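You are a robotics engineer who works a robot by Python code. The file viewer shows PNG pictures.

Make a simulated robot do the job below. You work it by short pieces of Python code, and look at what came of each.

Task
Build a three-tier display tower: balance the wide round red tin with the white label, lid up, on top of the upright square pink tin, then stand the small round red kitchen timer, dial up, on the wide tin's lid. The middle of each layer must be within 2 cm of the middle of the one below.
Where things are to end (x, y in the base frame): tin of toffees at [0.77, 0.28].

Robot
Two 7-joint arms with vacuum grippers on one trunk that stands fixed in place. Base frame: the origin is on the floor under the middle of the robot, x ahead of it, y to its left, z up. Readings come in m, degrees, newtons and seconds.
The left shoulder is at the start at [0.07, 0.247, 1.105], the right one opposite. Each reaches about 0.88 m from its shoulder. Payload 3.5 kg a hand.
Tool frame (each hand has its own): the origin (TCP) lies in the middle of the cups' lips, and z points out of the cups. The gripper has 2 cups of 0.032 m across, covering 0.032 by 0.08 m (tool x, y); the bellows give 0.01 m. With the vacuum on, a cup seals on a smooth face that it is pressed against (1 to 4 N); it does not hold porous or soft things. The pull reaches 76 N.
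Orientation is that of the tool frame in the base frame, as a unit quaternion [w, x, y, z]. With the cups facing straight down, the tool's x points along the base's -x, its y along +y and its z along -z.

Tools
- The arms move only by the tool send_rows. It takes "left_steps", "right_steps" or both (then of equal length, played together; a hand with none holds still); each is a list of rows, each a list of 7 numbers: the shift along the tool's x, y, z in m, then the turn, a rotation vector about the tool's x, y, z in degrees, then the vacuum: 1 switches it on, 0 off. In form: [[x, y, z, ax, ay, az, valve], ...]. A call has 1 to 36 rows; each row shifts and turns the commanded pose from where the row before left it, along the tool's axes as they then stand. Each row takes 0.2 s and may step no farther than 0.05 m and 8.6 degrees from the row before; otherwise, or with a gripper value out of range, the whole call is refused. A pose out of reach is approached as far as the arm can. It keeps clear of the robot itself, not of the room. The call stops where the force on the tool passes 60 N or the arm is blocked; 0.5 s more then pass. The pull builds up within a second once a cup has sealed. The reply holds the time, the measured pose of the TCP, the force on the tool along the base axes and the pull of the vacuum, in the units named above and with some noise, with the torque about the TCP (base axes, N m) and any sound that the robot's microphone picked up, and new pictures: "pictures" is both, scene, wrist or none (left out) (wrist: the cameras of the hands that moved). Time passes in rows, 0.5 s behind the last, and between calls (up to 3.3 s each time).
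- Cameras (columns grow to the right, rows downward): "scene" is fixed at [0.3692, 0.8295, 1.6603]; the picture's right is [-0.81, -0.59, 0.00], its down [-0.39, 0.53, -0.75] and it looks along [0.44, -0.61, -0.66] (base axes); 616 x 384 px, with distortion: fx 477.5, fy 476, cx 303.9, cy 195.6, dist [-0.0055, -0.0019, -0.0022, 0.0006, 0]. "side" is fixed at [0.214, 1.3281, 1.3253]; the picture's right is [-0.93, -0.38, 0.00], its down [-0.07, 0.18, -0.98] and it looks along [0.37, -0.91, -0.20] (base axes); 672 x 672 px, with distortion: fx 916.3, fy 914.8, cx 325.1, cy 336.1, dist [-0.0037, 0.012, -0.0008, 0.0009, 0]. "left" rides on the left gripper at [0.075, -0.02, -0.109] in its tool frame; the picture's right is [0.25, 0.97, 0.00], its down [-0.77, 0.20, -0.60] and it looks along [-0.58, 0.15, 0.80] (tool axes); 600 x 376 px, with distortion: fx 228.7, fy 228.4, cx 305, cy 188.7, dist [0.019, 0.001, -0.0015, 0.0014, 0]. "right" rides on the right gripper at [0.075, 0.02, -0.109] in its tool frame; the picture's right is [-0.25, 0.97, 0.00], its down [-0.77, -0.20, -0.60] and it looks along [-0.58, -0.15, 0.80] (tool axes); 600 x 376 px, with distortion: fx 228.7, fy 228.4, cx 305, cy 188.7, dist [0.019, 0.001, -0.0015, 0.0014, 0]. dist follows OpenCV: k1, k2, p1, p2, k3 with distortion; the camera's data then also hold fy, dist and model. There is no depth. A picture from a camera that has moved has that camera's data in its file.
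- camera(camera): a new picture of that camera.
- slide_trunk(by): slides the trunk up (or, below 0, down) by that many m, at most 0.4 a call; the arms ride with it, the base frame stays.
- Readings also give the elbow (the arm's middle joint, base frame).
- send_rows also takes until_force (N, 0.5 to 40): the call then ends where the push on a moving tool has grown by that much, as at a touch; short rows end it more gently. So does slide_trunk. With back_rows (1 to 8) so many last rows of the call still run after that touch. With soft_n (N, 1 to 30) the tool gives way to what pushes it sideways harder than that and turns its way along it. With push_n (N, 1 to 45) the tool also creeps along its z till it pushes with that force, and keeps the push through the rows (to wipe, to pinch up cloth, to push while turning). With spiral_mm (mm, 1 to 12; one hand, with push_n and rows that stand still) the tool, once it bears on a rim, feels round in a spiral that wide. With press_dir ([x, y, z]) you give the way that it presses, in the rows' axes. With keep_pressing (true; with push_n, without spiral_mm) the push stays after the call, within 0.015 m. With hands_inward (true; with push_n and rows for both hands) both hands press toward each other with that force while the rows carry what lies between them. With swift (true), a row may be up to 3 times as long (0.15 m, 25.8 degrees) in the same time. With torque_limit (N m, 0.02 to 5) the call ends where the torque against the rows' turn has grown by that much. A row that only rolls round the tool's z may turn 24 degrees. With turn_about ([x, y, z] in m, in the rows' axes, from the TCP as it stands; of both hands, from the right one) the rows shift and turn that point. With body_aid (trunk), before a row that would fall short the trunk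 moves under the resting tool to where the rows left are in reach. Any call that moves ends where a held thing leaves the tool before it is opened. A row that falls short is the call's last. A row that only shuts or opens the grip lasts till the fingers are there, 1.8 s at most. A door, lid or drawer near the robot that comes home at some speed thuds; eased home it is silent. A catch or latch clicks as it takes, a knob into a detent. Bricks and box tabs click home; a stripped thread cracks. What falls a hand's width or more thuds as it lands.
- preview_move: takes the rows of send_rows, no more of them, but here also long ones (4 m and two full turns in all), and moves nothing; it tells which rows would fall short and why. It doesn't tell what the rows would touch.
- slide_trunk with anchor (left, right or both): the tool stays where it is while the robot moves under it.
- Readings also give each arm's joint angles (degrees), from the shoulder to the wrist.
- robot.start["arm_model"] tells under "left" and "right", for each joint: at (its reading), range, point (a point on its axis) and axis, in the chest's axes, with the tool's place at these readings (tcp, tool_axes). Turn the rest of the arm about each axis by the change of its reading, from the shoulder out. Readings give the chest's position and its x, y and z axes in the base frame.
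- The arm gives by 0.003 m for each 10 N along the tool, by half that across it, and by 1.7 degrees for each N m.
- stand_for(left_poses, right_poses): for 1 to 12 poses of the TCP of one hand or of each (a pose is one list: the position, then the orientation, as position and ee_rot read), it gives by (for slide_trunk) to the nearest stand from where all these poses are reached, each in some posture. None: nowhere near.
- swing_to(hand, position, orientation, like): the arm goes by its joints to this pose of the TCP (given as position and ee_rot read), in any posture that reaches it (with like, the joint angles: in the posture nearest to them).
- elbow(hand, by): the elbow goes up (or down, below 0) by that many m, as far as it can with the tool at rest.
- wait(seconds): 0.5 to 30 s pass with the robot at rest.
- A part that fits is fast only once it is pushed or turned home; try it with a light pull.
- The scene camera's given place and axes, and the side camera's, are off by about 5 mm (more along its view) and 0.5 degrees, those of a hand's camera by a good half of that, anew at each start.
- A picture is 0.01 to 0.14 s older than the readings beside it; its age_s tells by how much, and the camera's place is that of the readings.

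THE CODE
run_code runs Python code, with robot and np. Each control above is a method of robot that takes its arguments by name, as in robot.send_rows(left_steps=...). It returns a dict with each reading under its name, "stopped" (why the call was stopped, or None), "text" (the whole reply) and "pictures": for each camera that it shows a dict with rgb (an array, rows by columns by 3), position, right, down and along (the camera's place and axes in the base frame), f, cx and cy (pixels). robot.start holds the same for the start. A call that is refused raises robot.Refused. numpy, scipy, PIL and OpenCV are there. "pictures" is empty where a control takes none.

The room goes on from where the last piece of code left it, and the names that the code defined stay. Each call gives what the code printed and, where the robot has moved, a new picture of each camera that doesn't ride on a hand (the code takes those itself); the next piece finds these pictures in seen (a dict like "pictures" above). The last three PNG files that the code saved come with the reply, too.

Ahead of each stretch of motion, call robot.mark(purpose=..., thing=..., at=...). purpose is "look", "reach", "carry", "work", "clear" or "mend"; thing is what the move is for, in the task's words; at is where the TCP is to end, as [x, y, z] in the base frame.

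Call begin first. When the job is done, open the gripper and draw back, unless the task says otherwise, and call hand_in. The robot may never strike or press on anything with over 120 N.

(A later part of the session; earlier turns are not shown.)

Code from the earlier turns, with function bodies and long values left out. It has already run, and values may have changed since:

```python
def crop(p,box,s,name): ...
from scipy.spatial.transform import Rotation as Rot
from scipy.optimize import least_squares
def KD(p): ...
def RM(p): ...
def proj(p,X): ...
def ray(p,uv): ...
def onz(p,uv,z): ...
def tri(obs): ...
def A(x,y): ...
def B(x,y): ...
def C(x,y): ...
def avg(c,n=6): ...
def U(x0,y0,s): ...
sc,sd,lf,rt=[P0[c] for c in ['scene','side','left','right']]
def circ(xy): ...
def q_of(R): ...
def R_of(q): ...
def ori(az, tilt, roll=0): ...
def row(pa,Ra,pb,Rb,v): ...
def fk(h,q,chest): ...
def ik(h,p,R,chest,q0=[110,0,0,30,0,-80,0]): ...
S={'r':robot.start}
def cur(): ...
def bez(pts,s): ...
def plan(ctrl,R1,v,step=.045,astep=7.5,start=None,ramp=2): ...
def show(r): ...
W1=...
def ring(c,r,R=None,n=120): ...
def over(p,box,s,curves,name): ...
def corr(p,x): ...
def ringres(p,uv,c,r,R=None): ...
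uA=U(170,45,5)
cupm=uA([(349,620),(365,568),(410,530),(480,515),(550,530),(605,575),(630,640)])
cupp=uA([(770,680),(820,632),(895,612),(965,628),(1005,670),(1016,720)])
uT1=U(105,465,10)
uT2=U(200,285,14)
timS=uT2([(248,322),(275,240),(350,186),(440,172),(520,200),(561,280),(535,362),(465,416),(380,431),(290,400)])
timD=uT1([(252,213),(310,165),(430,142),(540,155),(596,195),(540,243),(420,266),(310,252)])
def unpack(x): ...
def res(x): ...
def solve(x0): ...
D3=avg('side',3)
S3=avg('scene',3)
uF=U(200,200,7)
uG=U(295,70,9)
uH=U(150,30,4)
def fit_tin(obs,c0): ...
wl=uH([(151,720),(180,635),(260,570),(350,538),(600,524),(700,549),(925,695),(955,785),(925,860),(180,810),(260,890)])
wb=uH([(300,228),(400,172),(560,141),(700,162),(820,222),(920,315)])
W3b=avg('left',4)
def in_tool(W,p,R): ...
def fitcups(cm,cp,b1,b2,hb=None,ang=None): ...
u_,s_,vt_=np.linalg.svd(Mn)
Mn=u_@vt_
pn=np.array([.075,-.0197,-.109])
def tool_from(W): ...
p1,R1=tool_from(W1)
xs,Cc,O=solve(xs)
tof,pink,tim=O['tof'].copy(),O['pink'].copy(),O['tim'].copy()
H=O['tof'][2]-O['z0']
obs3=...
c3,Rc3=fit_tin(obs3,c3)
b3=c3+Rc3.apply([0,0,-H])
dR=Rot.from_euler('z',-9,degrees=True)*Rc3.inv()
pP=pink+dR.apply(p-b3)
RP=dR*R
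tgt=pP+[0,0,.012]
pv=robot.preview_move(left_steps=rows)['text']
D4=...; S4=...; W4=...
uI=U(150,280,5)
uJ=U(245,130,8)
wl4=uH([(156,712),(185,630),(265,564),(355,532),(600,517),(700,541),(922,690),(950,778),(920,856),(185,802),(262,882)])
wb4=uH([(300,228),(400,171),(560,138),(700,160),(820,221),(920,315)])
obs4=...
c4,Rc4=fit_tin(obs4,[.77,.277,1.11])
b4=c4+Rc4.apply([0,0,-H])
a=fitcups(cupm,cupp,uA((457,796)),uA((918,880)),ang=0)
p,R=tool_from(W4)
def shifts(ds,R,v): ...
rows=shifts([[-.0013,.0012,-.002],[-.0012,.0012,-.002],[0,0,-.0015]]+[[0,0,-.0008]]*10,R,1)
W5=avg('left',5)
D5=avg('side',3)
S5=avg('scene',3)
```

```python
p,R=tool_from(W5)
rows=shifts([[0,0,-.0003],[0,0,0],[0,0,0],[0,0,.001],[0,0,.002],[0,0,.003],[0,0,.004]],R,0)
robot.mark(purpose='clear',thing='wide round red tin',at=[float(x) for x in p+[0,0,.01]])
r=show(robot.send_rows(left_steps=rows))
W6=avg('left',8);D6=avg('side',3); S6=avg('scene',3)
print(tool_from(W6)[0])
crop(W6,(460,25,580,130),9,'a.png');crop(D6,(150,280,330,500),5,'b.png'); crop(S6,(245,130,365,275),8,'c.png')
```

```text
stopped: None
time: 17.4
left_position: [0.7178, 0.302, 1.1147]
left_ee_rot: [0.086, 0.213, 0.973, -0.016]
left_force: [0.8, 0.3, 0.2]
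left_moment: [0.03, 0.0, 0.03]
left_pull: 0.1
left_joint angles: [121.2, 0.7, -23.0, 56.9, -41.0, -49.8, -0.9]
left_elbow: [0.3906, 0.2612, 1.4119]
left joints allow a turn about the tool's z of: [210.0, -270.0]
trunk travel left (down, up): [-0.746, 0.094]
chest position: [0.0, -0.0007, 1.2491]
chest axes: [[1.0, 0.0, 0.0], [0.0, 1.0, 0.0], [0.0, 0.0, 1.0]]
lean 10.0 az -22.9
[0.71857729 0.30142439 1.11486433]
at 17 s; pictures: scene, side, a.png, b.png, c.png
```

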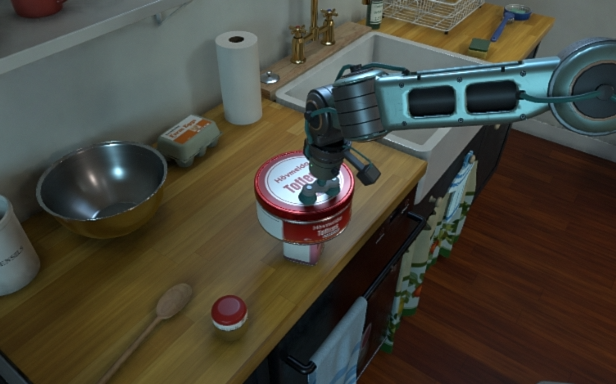

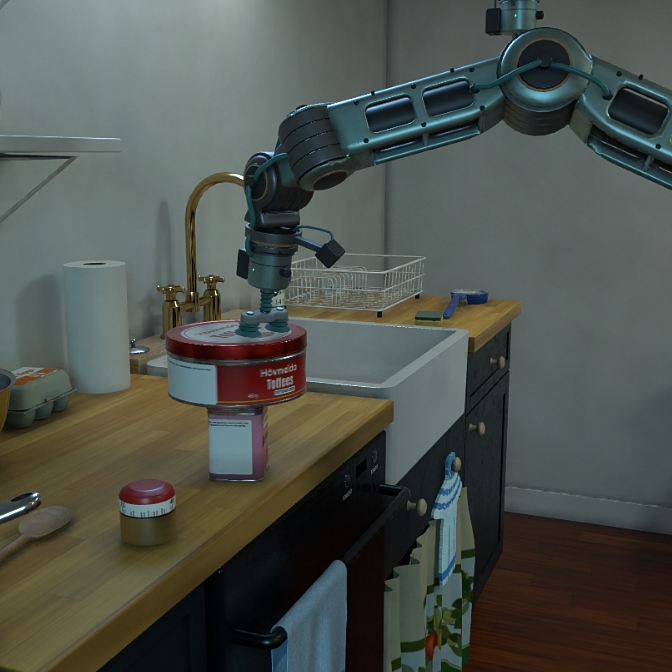

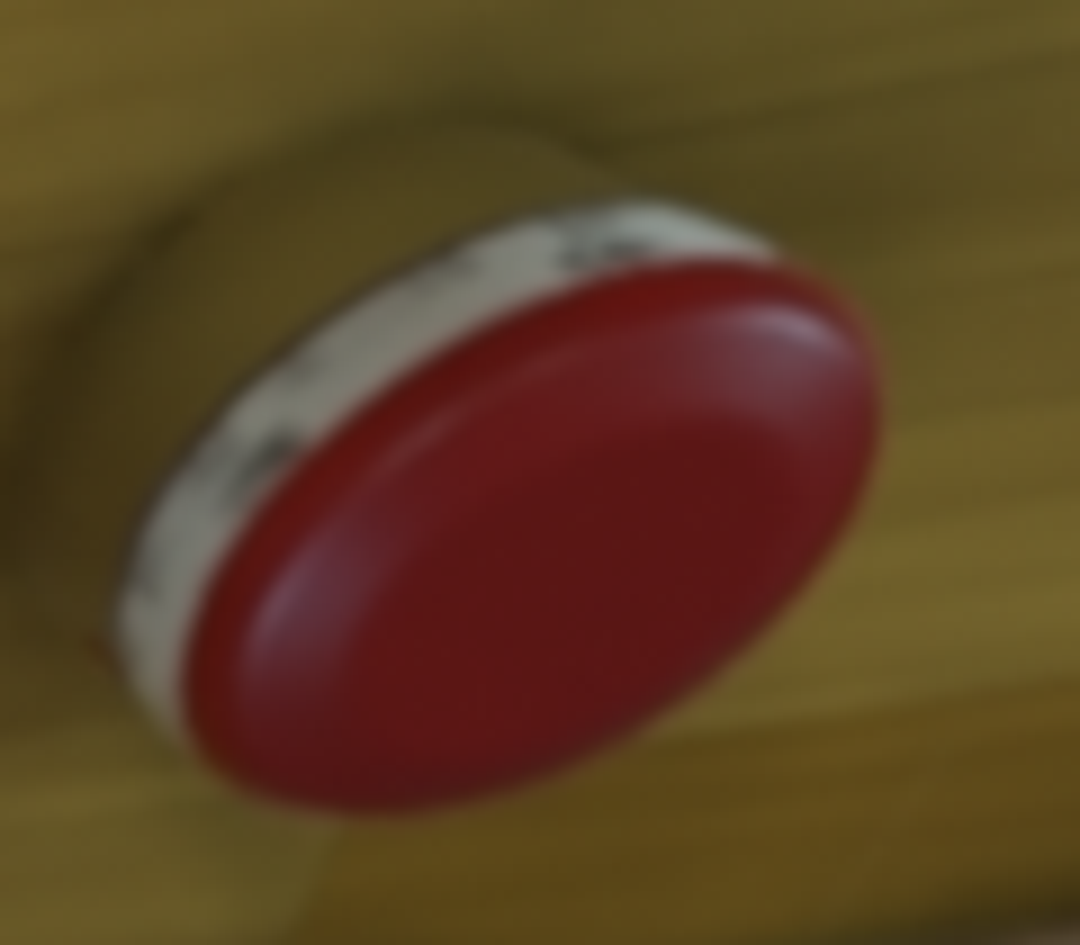

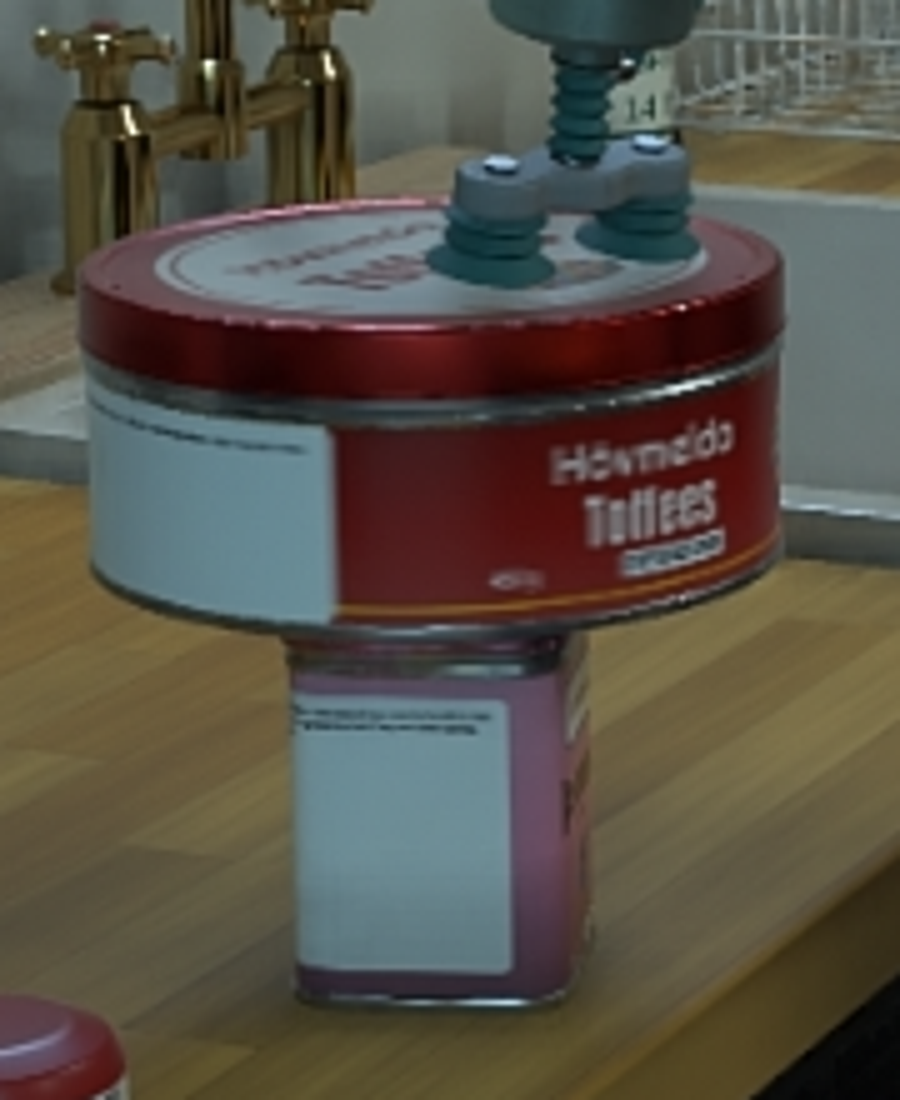

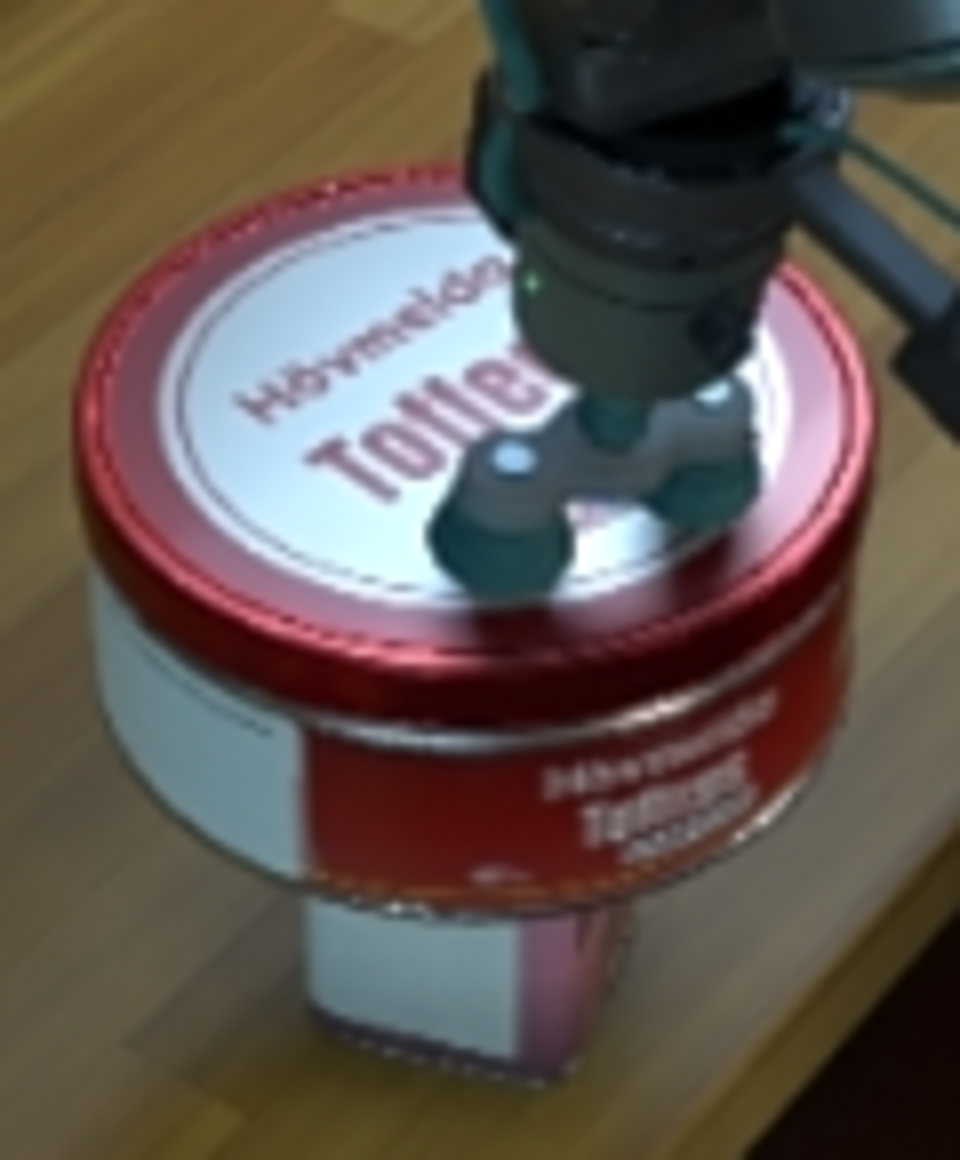

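```python
uK=U(460,25,9)
bandW6=uK([(183,690),(200,600),(270,490),(380,390),(500,315),(620,268),(720,255),(780,262)])
bandD=uT1([(145,342),(230,378),(330,393),(420,395),(530,380),(620,353),(695,310)])
bandS=uT2([(178,485),(240,537),(310,562),(390,570),(480,552),(560,510),(625,445),(655,390)])
def fit_tim(obs,c0):
    def f(x):
        out=[]
        for cam,p,kind,uv in obs:
            q=corr(p,Cc[cam]); out+=list(ringres(q,uv,x[:3],x[3]) if kind=='top' else ringres(q,uv,x[:3]-[0,0,x[5]],x[4]))
        return np.array(out)
    s=least_squares(f,np.r_[c0,.019,.031,.013],x_scale=.005); print(s.x.round(4),np.sqrt((s.fun**2).mean()).round(2)); return s.x
obsT=[('scene',sc,'top',timS),('side',sd,'top',timD),('scene',sc,'band',bandS),('side',sd,'band',bandD),('left',W6,'band',bandW6)]
fit_tim(obsT[:4],tim); xT=fit_tim(obsT,tim); tim=xT[:3]
d=tim[:2]-np.array([.07,.246]); azM=np.degrees(np.arctan2(d[1],d[0])); print(azM,np.linalg.norm(d))
p,R=tool_from(W6); ch=np.array(S['r']['chest position'])
print('fk check',fk('left',S['r']['left_joint angles'],ch)[0]-p, fk('left',[104.6,-14.4,-.7,17.3,-17.6,-75.3,15.9],[.0005,-.0009,1.2481])[0]-tool_from(W3b)[0])
for t in [7,8,8.5,9,10]:
    RMt=ori(azM,t,90); g=tim-RMt.apply([0,.024,0]); hv=g+[0,0,.125]-.002*np.r_[d/np.linalg.norm(d),0]
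    rows=plan([p+[0,.01,.04],hv+[-.01,-.03,.04],hv],RMt,0,step=.04,start=(p,R))
    print(t,RMt.apply([1,0,0]).round(2),g.round(4),ik('left',g,RMt,ch-[0,0,.1]),len(rows),robot.preview_move(left_steps=rows)['text'][:150])
```

```text
[0.7663 0.5048 0.9711 0.0193 0.0322 0.0101] 0.26
[0.7659 0.5047 0.9712 0.0193 0.0323 0.0103] 0.38
20.39602990002118 0.7424504623674044
fk check [-0.00131961 -0.00074226 -0.00121557] [-0.00078727 -0.00084512 -0.00083459]
7 [-0.35  0.94 -0.  ] [0.7436 0.4964 0.9682] (array([ 96. ,  20.3,  -2.1,  10.3,  -0. , -78.3, -90. ]), np.float64(1.6)) 9 every row is in reach
8 [-0.35  0.94 -0.  ] [0.7436 0.4965 0.9678] (array([ 96.9,  21.3,  -5.1,  12. , -11.5, -76.1, -79.7]), np.float64(0.0)) 9 every row is in reach
8.5 [-0.35  0.94 -0.  ] [0.7437 0.4965 0.9676] (array([ 97.4,  21.6,  -6.8,  13. , -16.7, -74.8, -75.1]), np.float64(0.0)) 9 every row is in reach
9 [-0.35  0.94 -0.  ] [0.7437 0.4965 0.9674] (array([ 97.8,  21.9,  -8.4,  13.7, -20.6, -73.5, -71.7]), np.float64(0.0)) 9 every row is in reach
10 [-0.35  0.94 -0.  ] [0.7437 0.4965 0.967 ] (array([ 98.5,  22.1, -11.3,  14.9, -26.7, -71. , -66.1]), np.float64(0.0)) 9 every row is in reach
at 17 s; pictures: scene, side
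```

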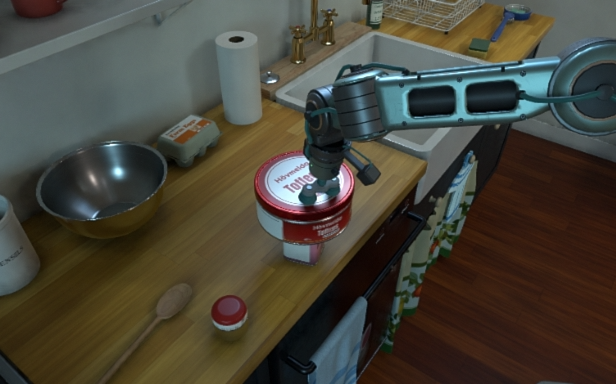

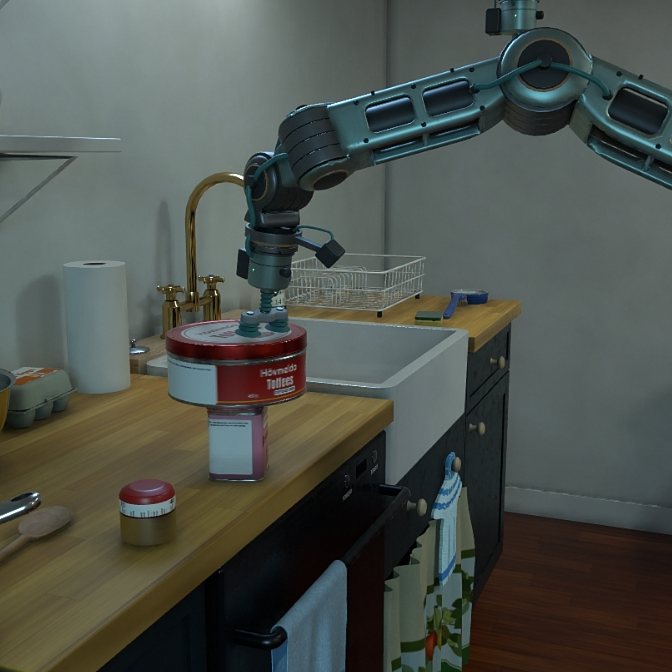

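```python
uM=np.r_[d/np.linalg.norm(d),0]
RMt=ori(azM,8.5,90); gM=tim-RMt.apply([0,.024,0]); hv=gM+[0,0,.122]-.003*uM
rows=plan([p+[0,.01,.04],hv+[-.01,-.03,.04],hv],RMt,0,step=.035,start=(p,R))
pv=robot.preview_move(left_steps=rows)['text']; print(len(rows),pv)
if 'every row' in pv:
    robot.mark(purpose='reach',thing='kitchen timer',at=[float(x) for x in gM])
    r=show(robot.send_rows(left_steps=rows))
    if not r['stopped'] and np.linalg.norm(cur()[0]-hv)<.006:
        r=show(robot.slide_trunk(by=-.10))
    W7=avg('left',10);D7=avg('side',3); S7=avg('scene',3)
    print(tool_from(W7)[0],gM)
    crop(W7,(225,95,425,255),6,'a.png');crop(D7,(105,430,235,555),8,'b.png'); crop(S7,(190,265,280,355),11,'c.png')
```

```text
9 every row is in reach
stopped: None
time: 20.1
left_position: [0.7393, 0.4975, 1.0899]
left_ee_rot: [0.042, 0.57, 0.818, 0.061]
left_force: [0.1, 0.1, 1.0]
left_moment: [0.02, -0.01, -0.04]
left_pull: 0.0
left_joint angles: [99.0, 22.3, -8.3, 12.1, -23.2, -76.7, -69.5]
left_elbow: [0.4014, 0.3877, 1.2723]
left joints allow a turn about the tool's z of: [100.0, -280.0]
trunk travel left (down, up): [-0.746, 0.094]
chest position: [0.0003, -0.0005, 1.2491]
chest axes: [[1.0, 0.0, -0.0002], [0.0, 1.0, -0.0002], [0.0002, 0.0002, 1.0]]
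lean 8.5 az 20.6
stopped: None
time: 21.9
left_position: [0.7414, 0.496, 0.9899]
left_ee_rot: [0.042, 0.57, 0.818, 0.062]
left_force: [-0.3, -0.6, 0.2]
left_moment: [-0.01, -0.02, -0.04]
left_pull: 0.0
left_joint angles: [99.7, 22.1, -8.9, 13.2, -23.5, -76.1, -69.2]
left_elbow: [0.401, 0.3859, 1.1749]
trunk travel left (down, up): [-0.646, 0.194]
chest position: [-0.0, -0.0008, 1.1504]
chest axes: [[1.0, 0.0, 0.0002], [0.0, 1.0, -0.0001], [-0.0002, 0.0001, 1.0]]
lean 8.6 az 21.0
[0.74213327 0.49559479 0.99072076] [0.74365512 0.49647696 0.96762121]
at 22 s; pictures: scene, side, a.png, b.png, c.png
```

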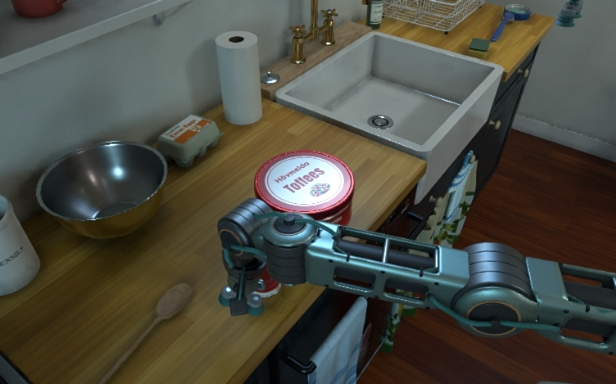

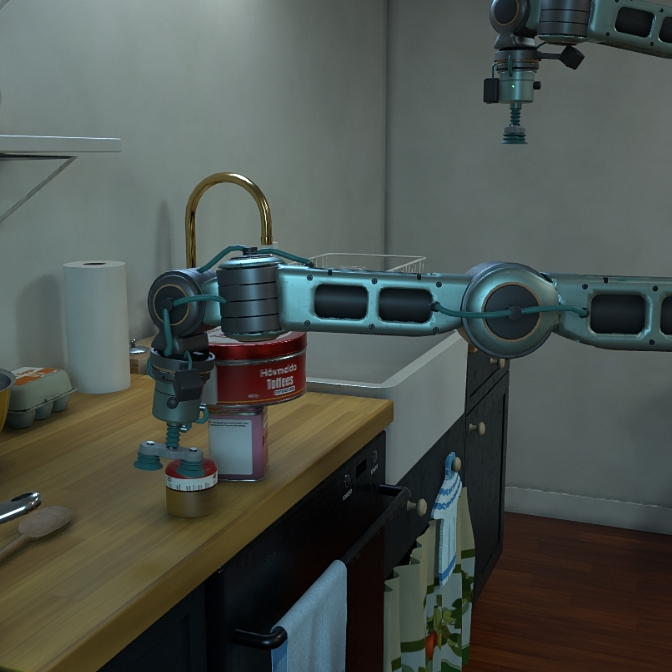

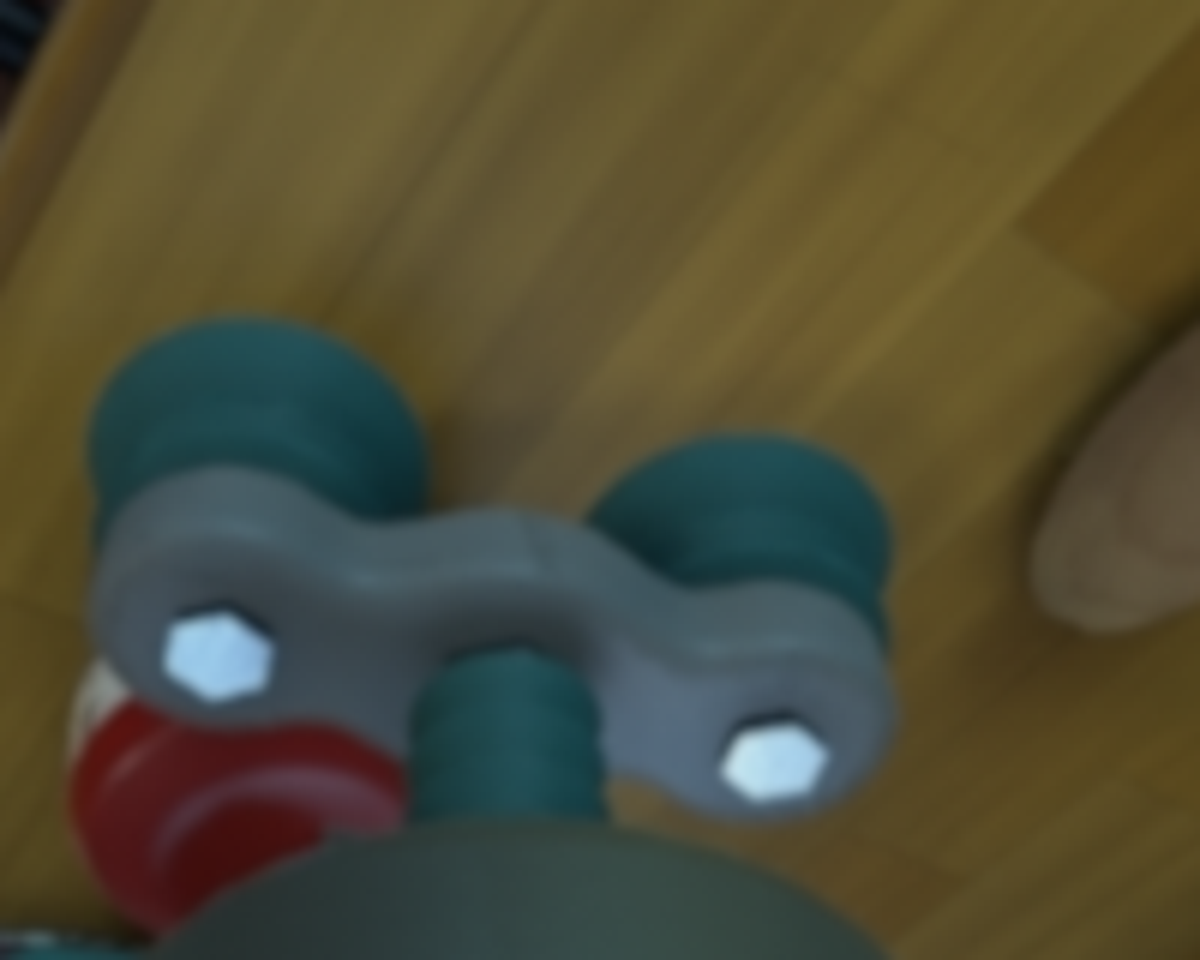

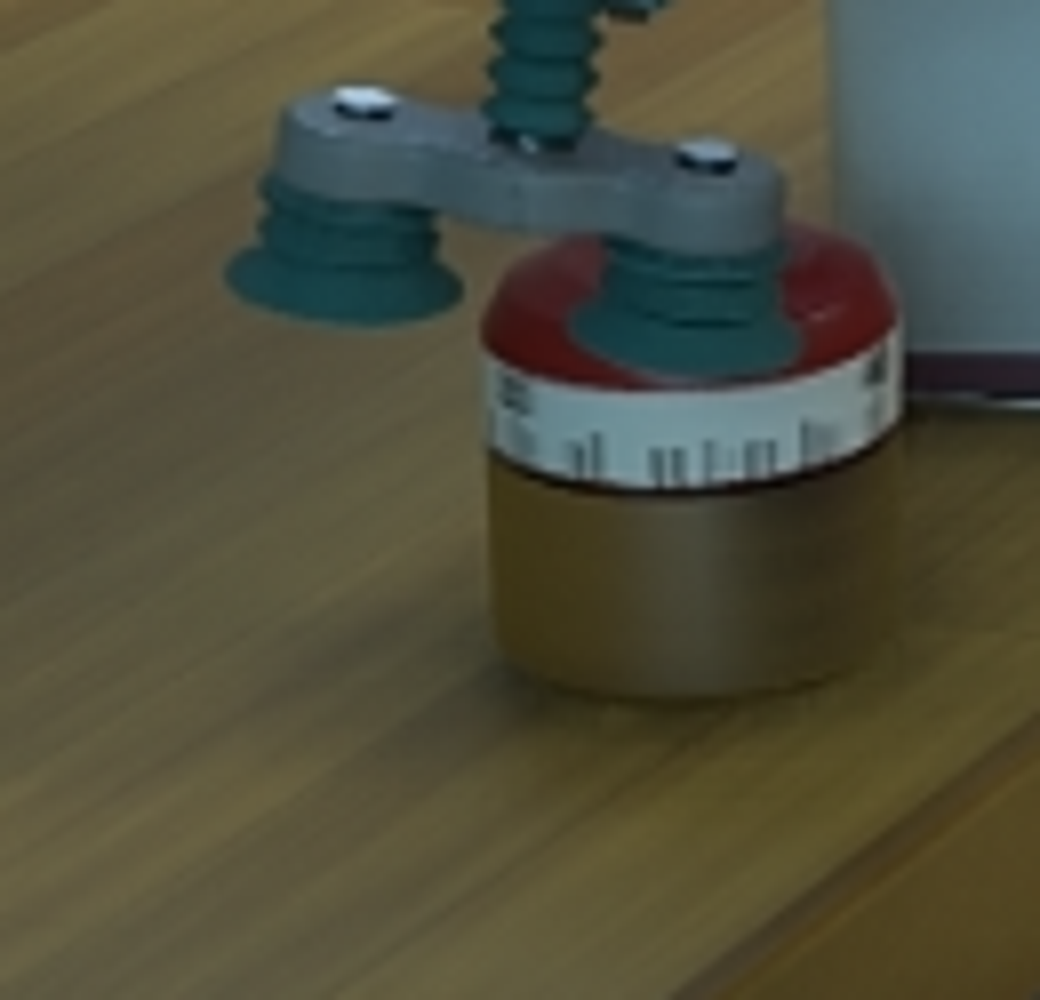

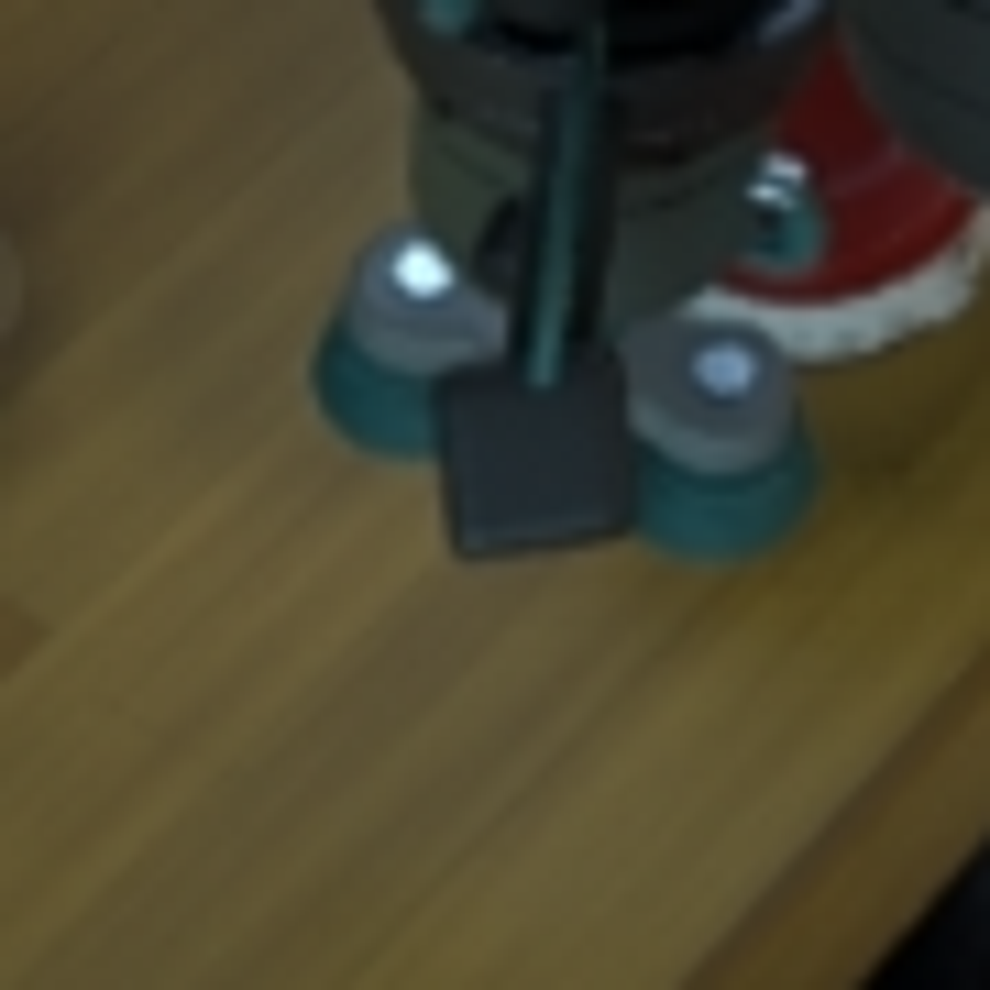

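```python
W8=avg('left',10);D8=avg('side',4); S8=avg('scene',4)
print('change',np.abs(D8['rgb'][450:525,160:225].astype(float)-D7['rgb'][450:525,160:225]).mean())
uN=U(225,95,6);uO=U(105,430,8);uP=U(190,265,11)
obs8=[('side',D8,'band',uO([(487,352),(550,379),(630,389),(700,391),(780,382),(850,360),(897,330)])),
 ('scene',S8,'band',uP([(725,291),(810,304),(880,289),(940,252),(980,208)])),
 ('left',W8,'band',uN([(135,697),(100,732),(78,775)])),('left',W8,'top',uN([(158,870),(190,820),(260,787),(330,792)]))]
def fit_tim2(obs,c0,free=False):
    def f(x):
        out=[]; c=np.r_[x[:2],tim[2]] if not free else x[:3]
        for cam,p,kind,uv in obs:
            q=corr(p,Cc[cam]); out+=list(ringres(q,uv,c,xT[3]) if kind=='top' else ringres(q,uv,c-[0,0,xT[5]],xT[4]))
        return np.array(out)
    s=least_squares(f,c0 if free else c0[:2],x_scale=.005); print(s.x.round(4),np.sqrt((s.fun**2).mean()).round(2)); return s.x
fit_tim2(obs8,[.745,.43,.971],True);fit_tim2(obs8[:2],[.745,.43,.971]);fit_tim2(obs8[2:],[.745,.43,.971])
tim2=np.r_[fit_tim2(obs8,[.745,.43,.971]),tim[2]]
p,R=tool_from(W8)
cv=lambda c:[ring(p+R.apply([0,s*.024,0]),.016,R,40) for s in (1,-1)]+[ring(c,xT[3],n=50),ring(c-[0,0,xT[5]],xT[4],n=60),ring([c[0],c[1],O['z0']],.031,n=60)]
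over(corr(W8,Cc['left']),(150,95,425,376),4,cv(tim2),'a.png');over(corr(D8,Cc['side']),(105,430,235,555),8,cv(tim2),'b.png');over(corr(S8,Cc['scene']),(200,140,370,330),6,cv(tim2)+[ring([.769,.277,1.104],O['rl'])],'c.png')
print(np.linalg.norm(tim2[:2]-[.07,.246]),np.linalg.norm(tim2[:2]-pink[:2]))
```

```text
change 0.4817777777777778
[0.7637 0.4171 0.971 ] 0.83
[0.7624 0.4155] 0.29
[0.7514 0.4451] 7.72
[0.7637 0.4172] 0.83
0.7144947219818502 0.14067124787595053
at 22 s; pictures: a.png, b.png, c.png
```

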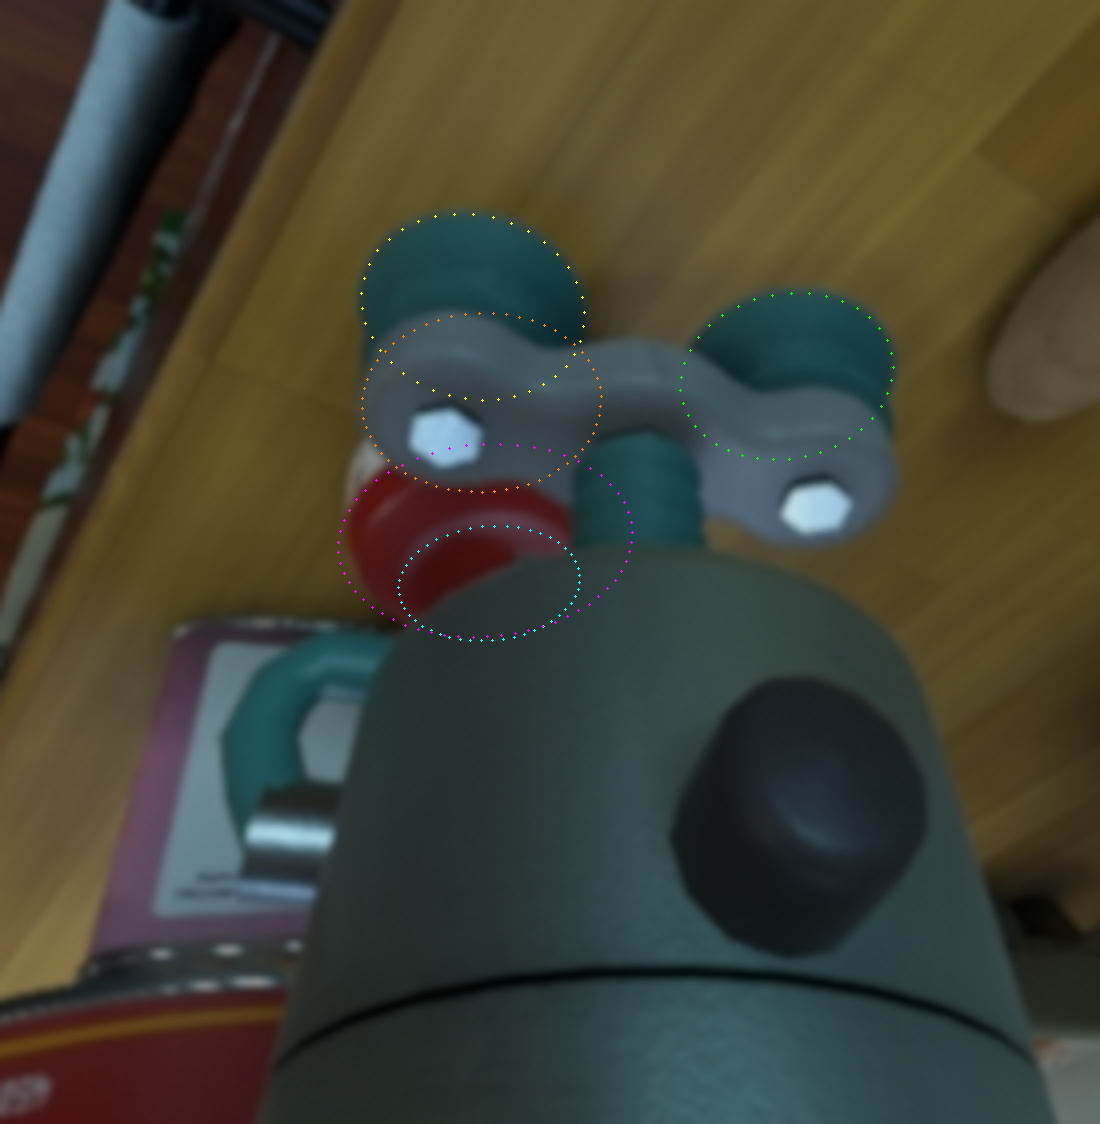

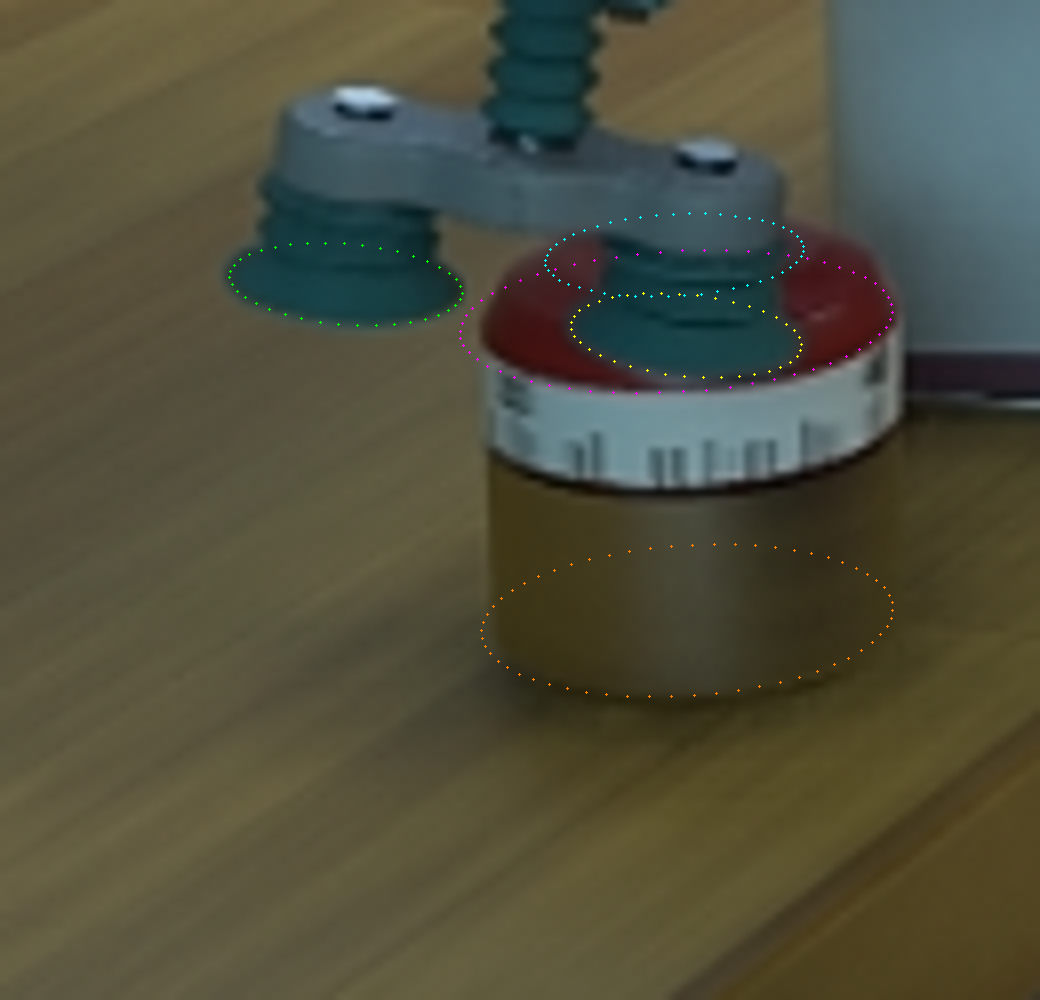

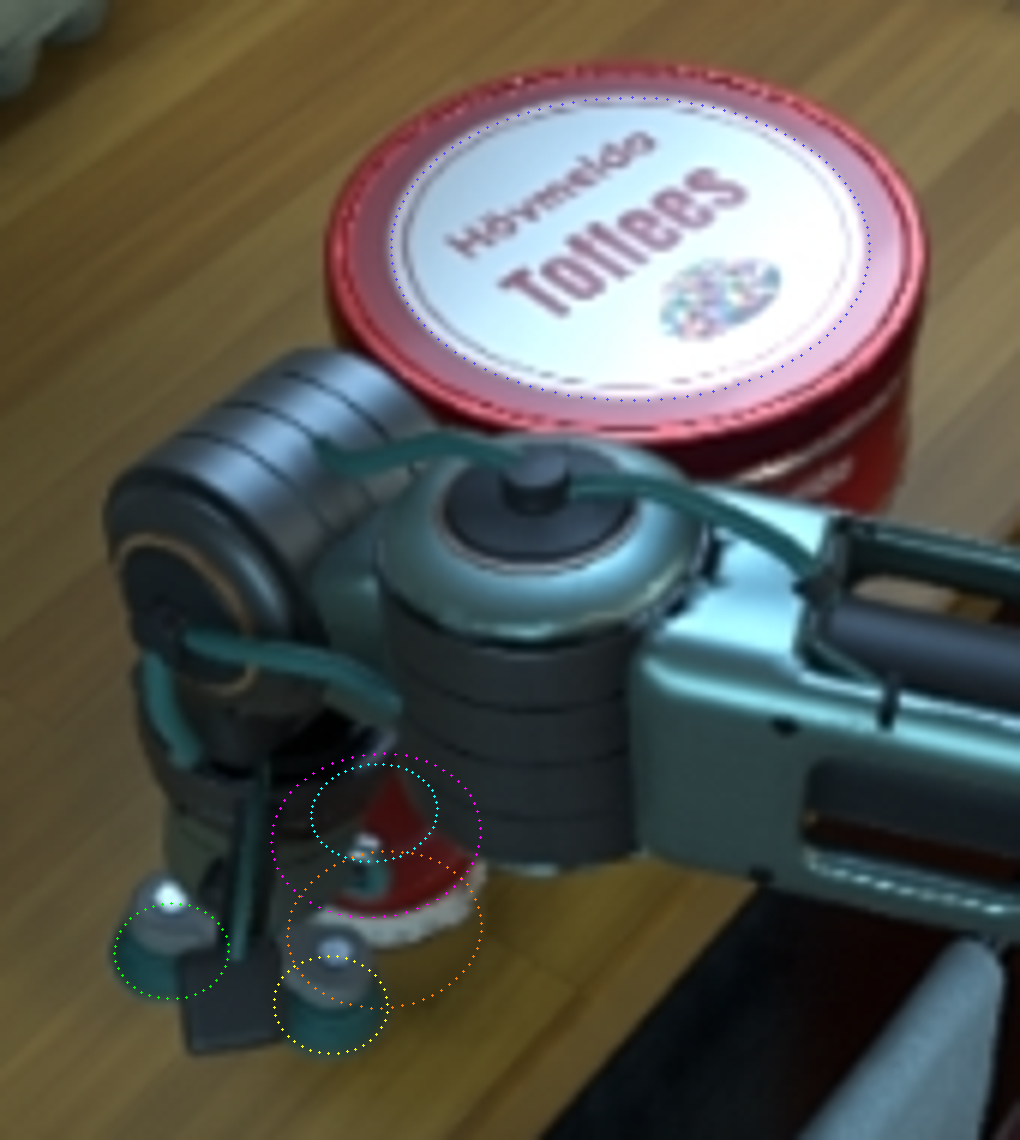

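```python
tim2=np.array([.763,.4163,.9712]); tw=np.array([.769,.277])
def hand_pts():
    P=[]
    for z in np.linspace(-.062,-.107,4): P+=list(ring([0,0,z],.028,n=24))
    for z in np.linspace(-.10,-.145,4): P+=list(ring([0,0,z],.042,n=24))
    for z in np.linspace(-.15,-.2,3): P+=list(ring([0,0,z],.052,n=24))
    for y in np.linspace(-.017,.017,5):
        for z in (-.06,-.08,-.1): P.append([-.05,y,z])
    for x in (.06,.10):
        for y in (-.04,0):
            for z in (-.09,-.14): P.append([x,y,z])
    return np.array(P)
HP=hand_pts()
def clear(p,R,pts=HP):
    X=R.apply(pts)+p; dr=np.linalg.norm(X[:,:2]-tw,axis=1)-.094; dz=np.maximum(X[:,2]-1.105,1.025-X[:,2])
    return np.where((dr>0)&(dz>0),np.hypot(dr,dz),np.maximum(dr,dz)).min()
def walk(rows,p,R):
    out=[]
    for w in rows:
        p=p+R.apply(w[:3]); R=R*Rot.from_rotvec(w[3:6],degrees=True); out.append((p,R))
    return out
def ori2(psi,laz,t): return ori(laz,t,90+laz-psi)
p,R=tool_from(W8); ch=np.array(S['r']['chest position'])
for psi,t in [(14,0),(-30,2.5),(-40,3.3),(-50,4.3),(-50,4.8),(-60,5.5)]:
    Rg=ori2(psi,18,t); g=tim2-Rg.apply([0,.024,0]); hv=g+[0,0,.013]
    rows=plan([hv+[0,.015,.008],hv],Rg,0,start=(p,R),astep=8,ramp=1)
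    print(psi,t,Rg.apply([0,1,0]).round(2),g.round(4),round(clear(g,Rg),3),round(min(clear(*w) for w in walk(rows,p,R)),3),ik('left',g,Rg,ch+[.001,0,0]),len(rows),robot.preview_move(left_steps=rows)['text'][:100])
```

```text
14 0 [0.97 0.24 0.  ] [0.7397 0.4105 0.9712] -0.007 -0.007 (array([ 98.3,  15.7,  -4.8,  14.5, -20.9, -83. , -71.4]), np.float64(0.0)) 2 every row is in reach
-30 2.5 [ 0.87 -0.5   0.03] [0.7422 0.4283 0.9705] 0.012 0.012 (array([  97.5,   17.3,   -6. ,   13. ,  -24.5,  -80.9, -113.6]), np.float64(0.0)) 8 every row is in reach
-40 3.3 [ 0.77 -0.64  0.03] [0.7446 0.4317 0.9705] 0.018 0.02 (array([  97.3,   17.4,   -6. ,   12.5,  -23.4,  -80.3, -124.7]), np.float64(0.0)) 9 every row is in reach
-50 4.3 [ 0.64 -0.77  0.03] [0.7476 0.4347 0.9705] 0.019 0.022 (array([  97.1,   17.5,   -6.2,   12.2,  -22.7,  -79.5, -135.5]), np.float64(0.0)) 10 every row is in reach
-50 4.8 [ 0.64 -0.77  0.03] [0.7476 0.4347 0.9704] 0.018 0.022 (array([  97.3,   17.7,   -7.2,   12.5,  -26. ,  -78.6, -132.5]), np.float64(0.0)) 10 every row is in reach
-60 5.5 [ 0.5  -0.87  0.02] [0.751  0.4371 0.9707] 0.019 0.023 (array([  97. ,   17.6,   -6.7,   12. ,  -22.8,  -78.3, -145.5]), np.float64(0.0)) 12 every row is in reach
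at 22 s; pictures: scene, side
```

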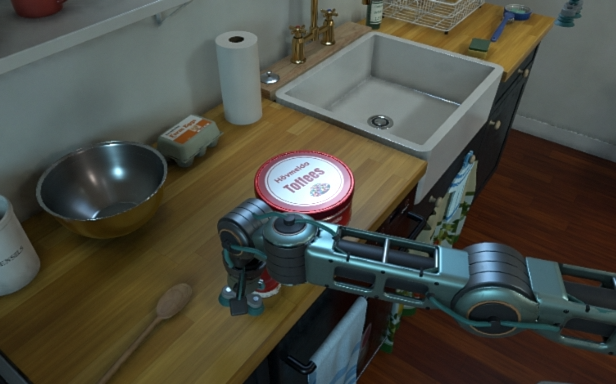

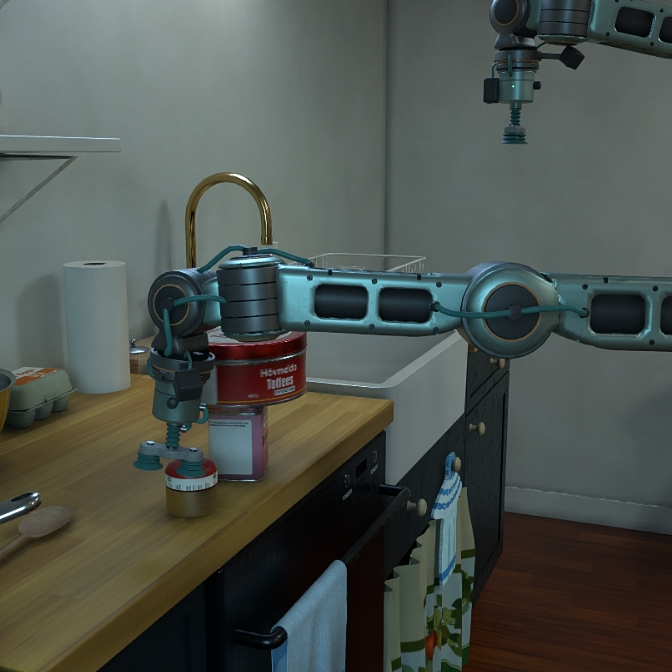

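```python
Rg=ori2(-48,18,4.6); gM=tim2-Rg.apply([0,.024,0]); hv=gM+[0,0,.014]
rows=plan([hv+[0,.015,.008],hv],Rg,0,start=(p,R),astep=8,ramp=1)
pv=robot.preview_move(left_steps=rows)['text']; print(len(rows),pv)
if 'every row' in pv:
    robot.mark(purpose='reach',thing='kitchen timer',at=[float(x) for x in gM])
    r=show(robot.send_rows(left_steps=rows))
    W9=avg('left',12);D9=avg('side',4); S9=avg('scene',3)
    p,R=tool_from(W9); print(p,hv)
    over(corr(W9,Cc['left']),(270,120,410,240),8,cv(tim2),'a.png');over(corr(D9,Cc['side']),(140,415,270,540),8,cv(tim2),'b.png');over(corr(S9,Cc['scene']),(200,200,330,330),8,cv(tim2),'c.png')
```

```text
10 every row is in reach
stopped: None
time: 24.6
left_position: [0.7463, 0.4351, 0.9837]
left_ee_rot: [0.003, 0.932, 0.359, 0.039]
left_force: [-0.1, 1.2, 0.0]
left_moment: [-0.01, -0.01, -0.01]
left_pull: 0.0
left_joint angles: [99.8, 17.4, -7.5, 15.1, -24.7, -78.7, -131.6]
left_elbow: [0.4093, 0.3589, 1.1756]
left joints allow a turn about the tool's z of: [40.0, -350.0]
trunk travel left (down, up): [-0.646, 0.194]
chest position: [0.0003, -0.0007, 1.1508]
chest axes: [[1.0, 0.0, -0.0002], [0.0, 1.0, -0.0002], [0.0002, 0.0002, 1.0]]
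lean 4.5 az 16.7
[0.74607707 0.4342779  0.98448212] [0.74697077 0.43414519 0.98441712]
at 25 s; pictures: scene, side, a.png, b.png, c.png
```

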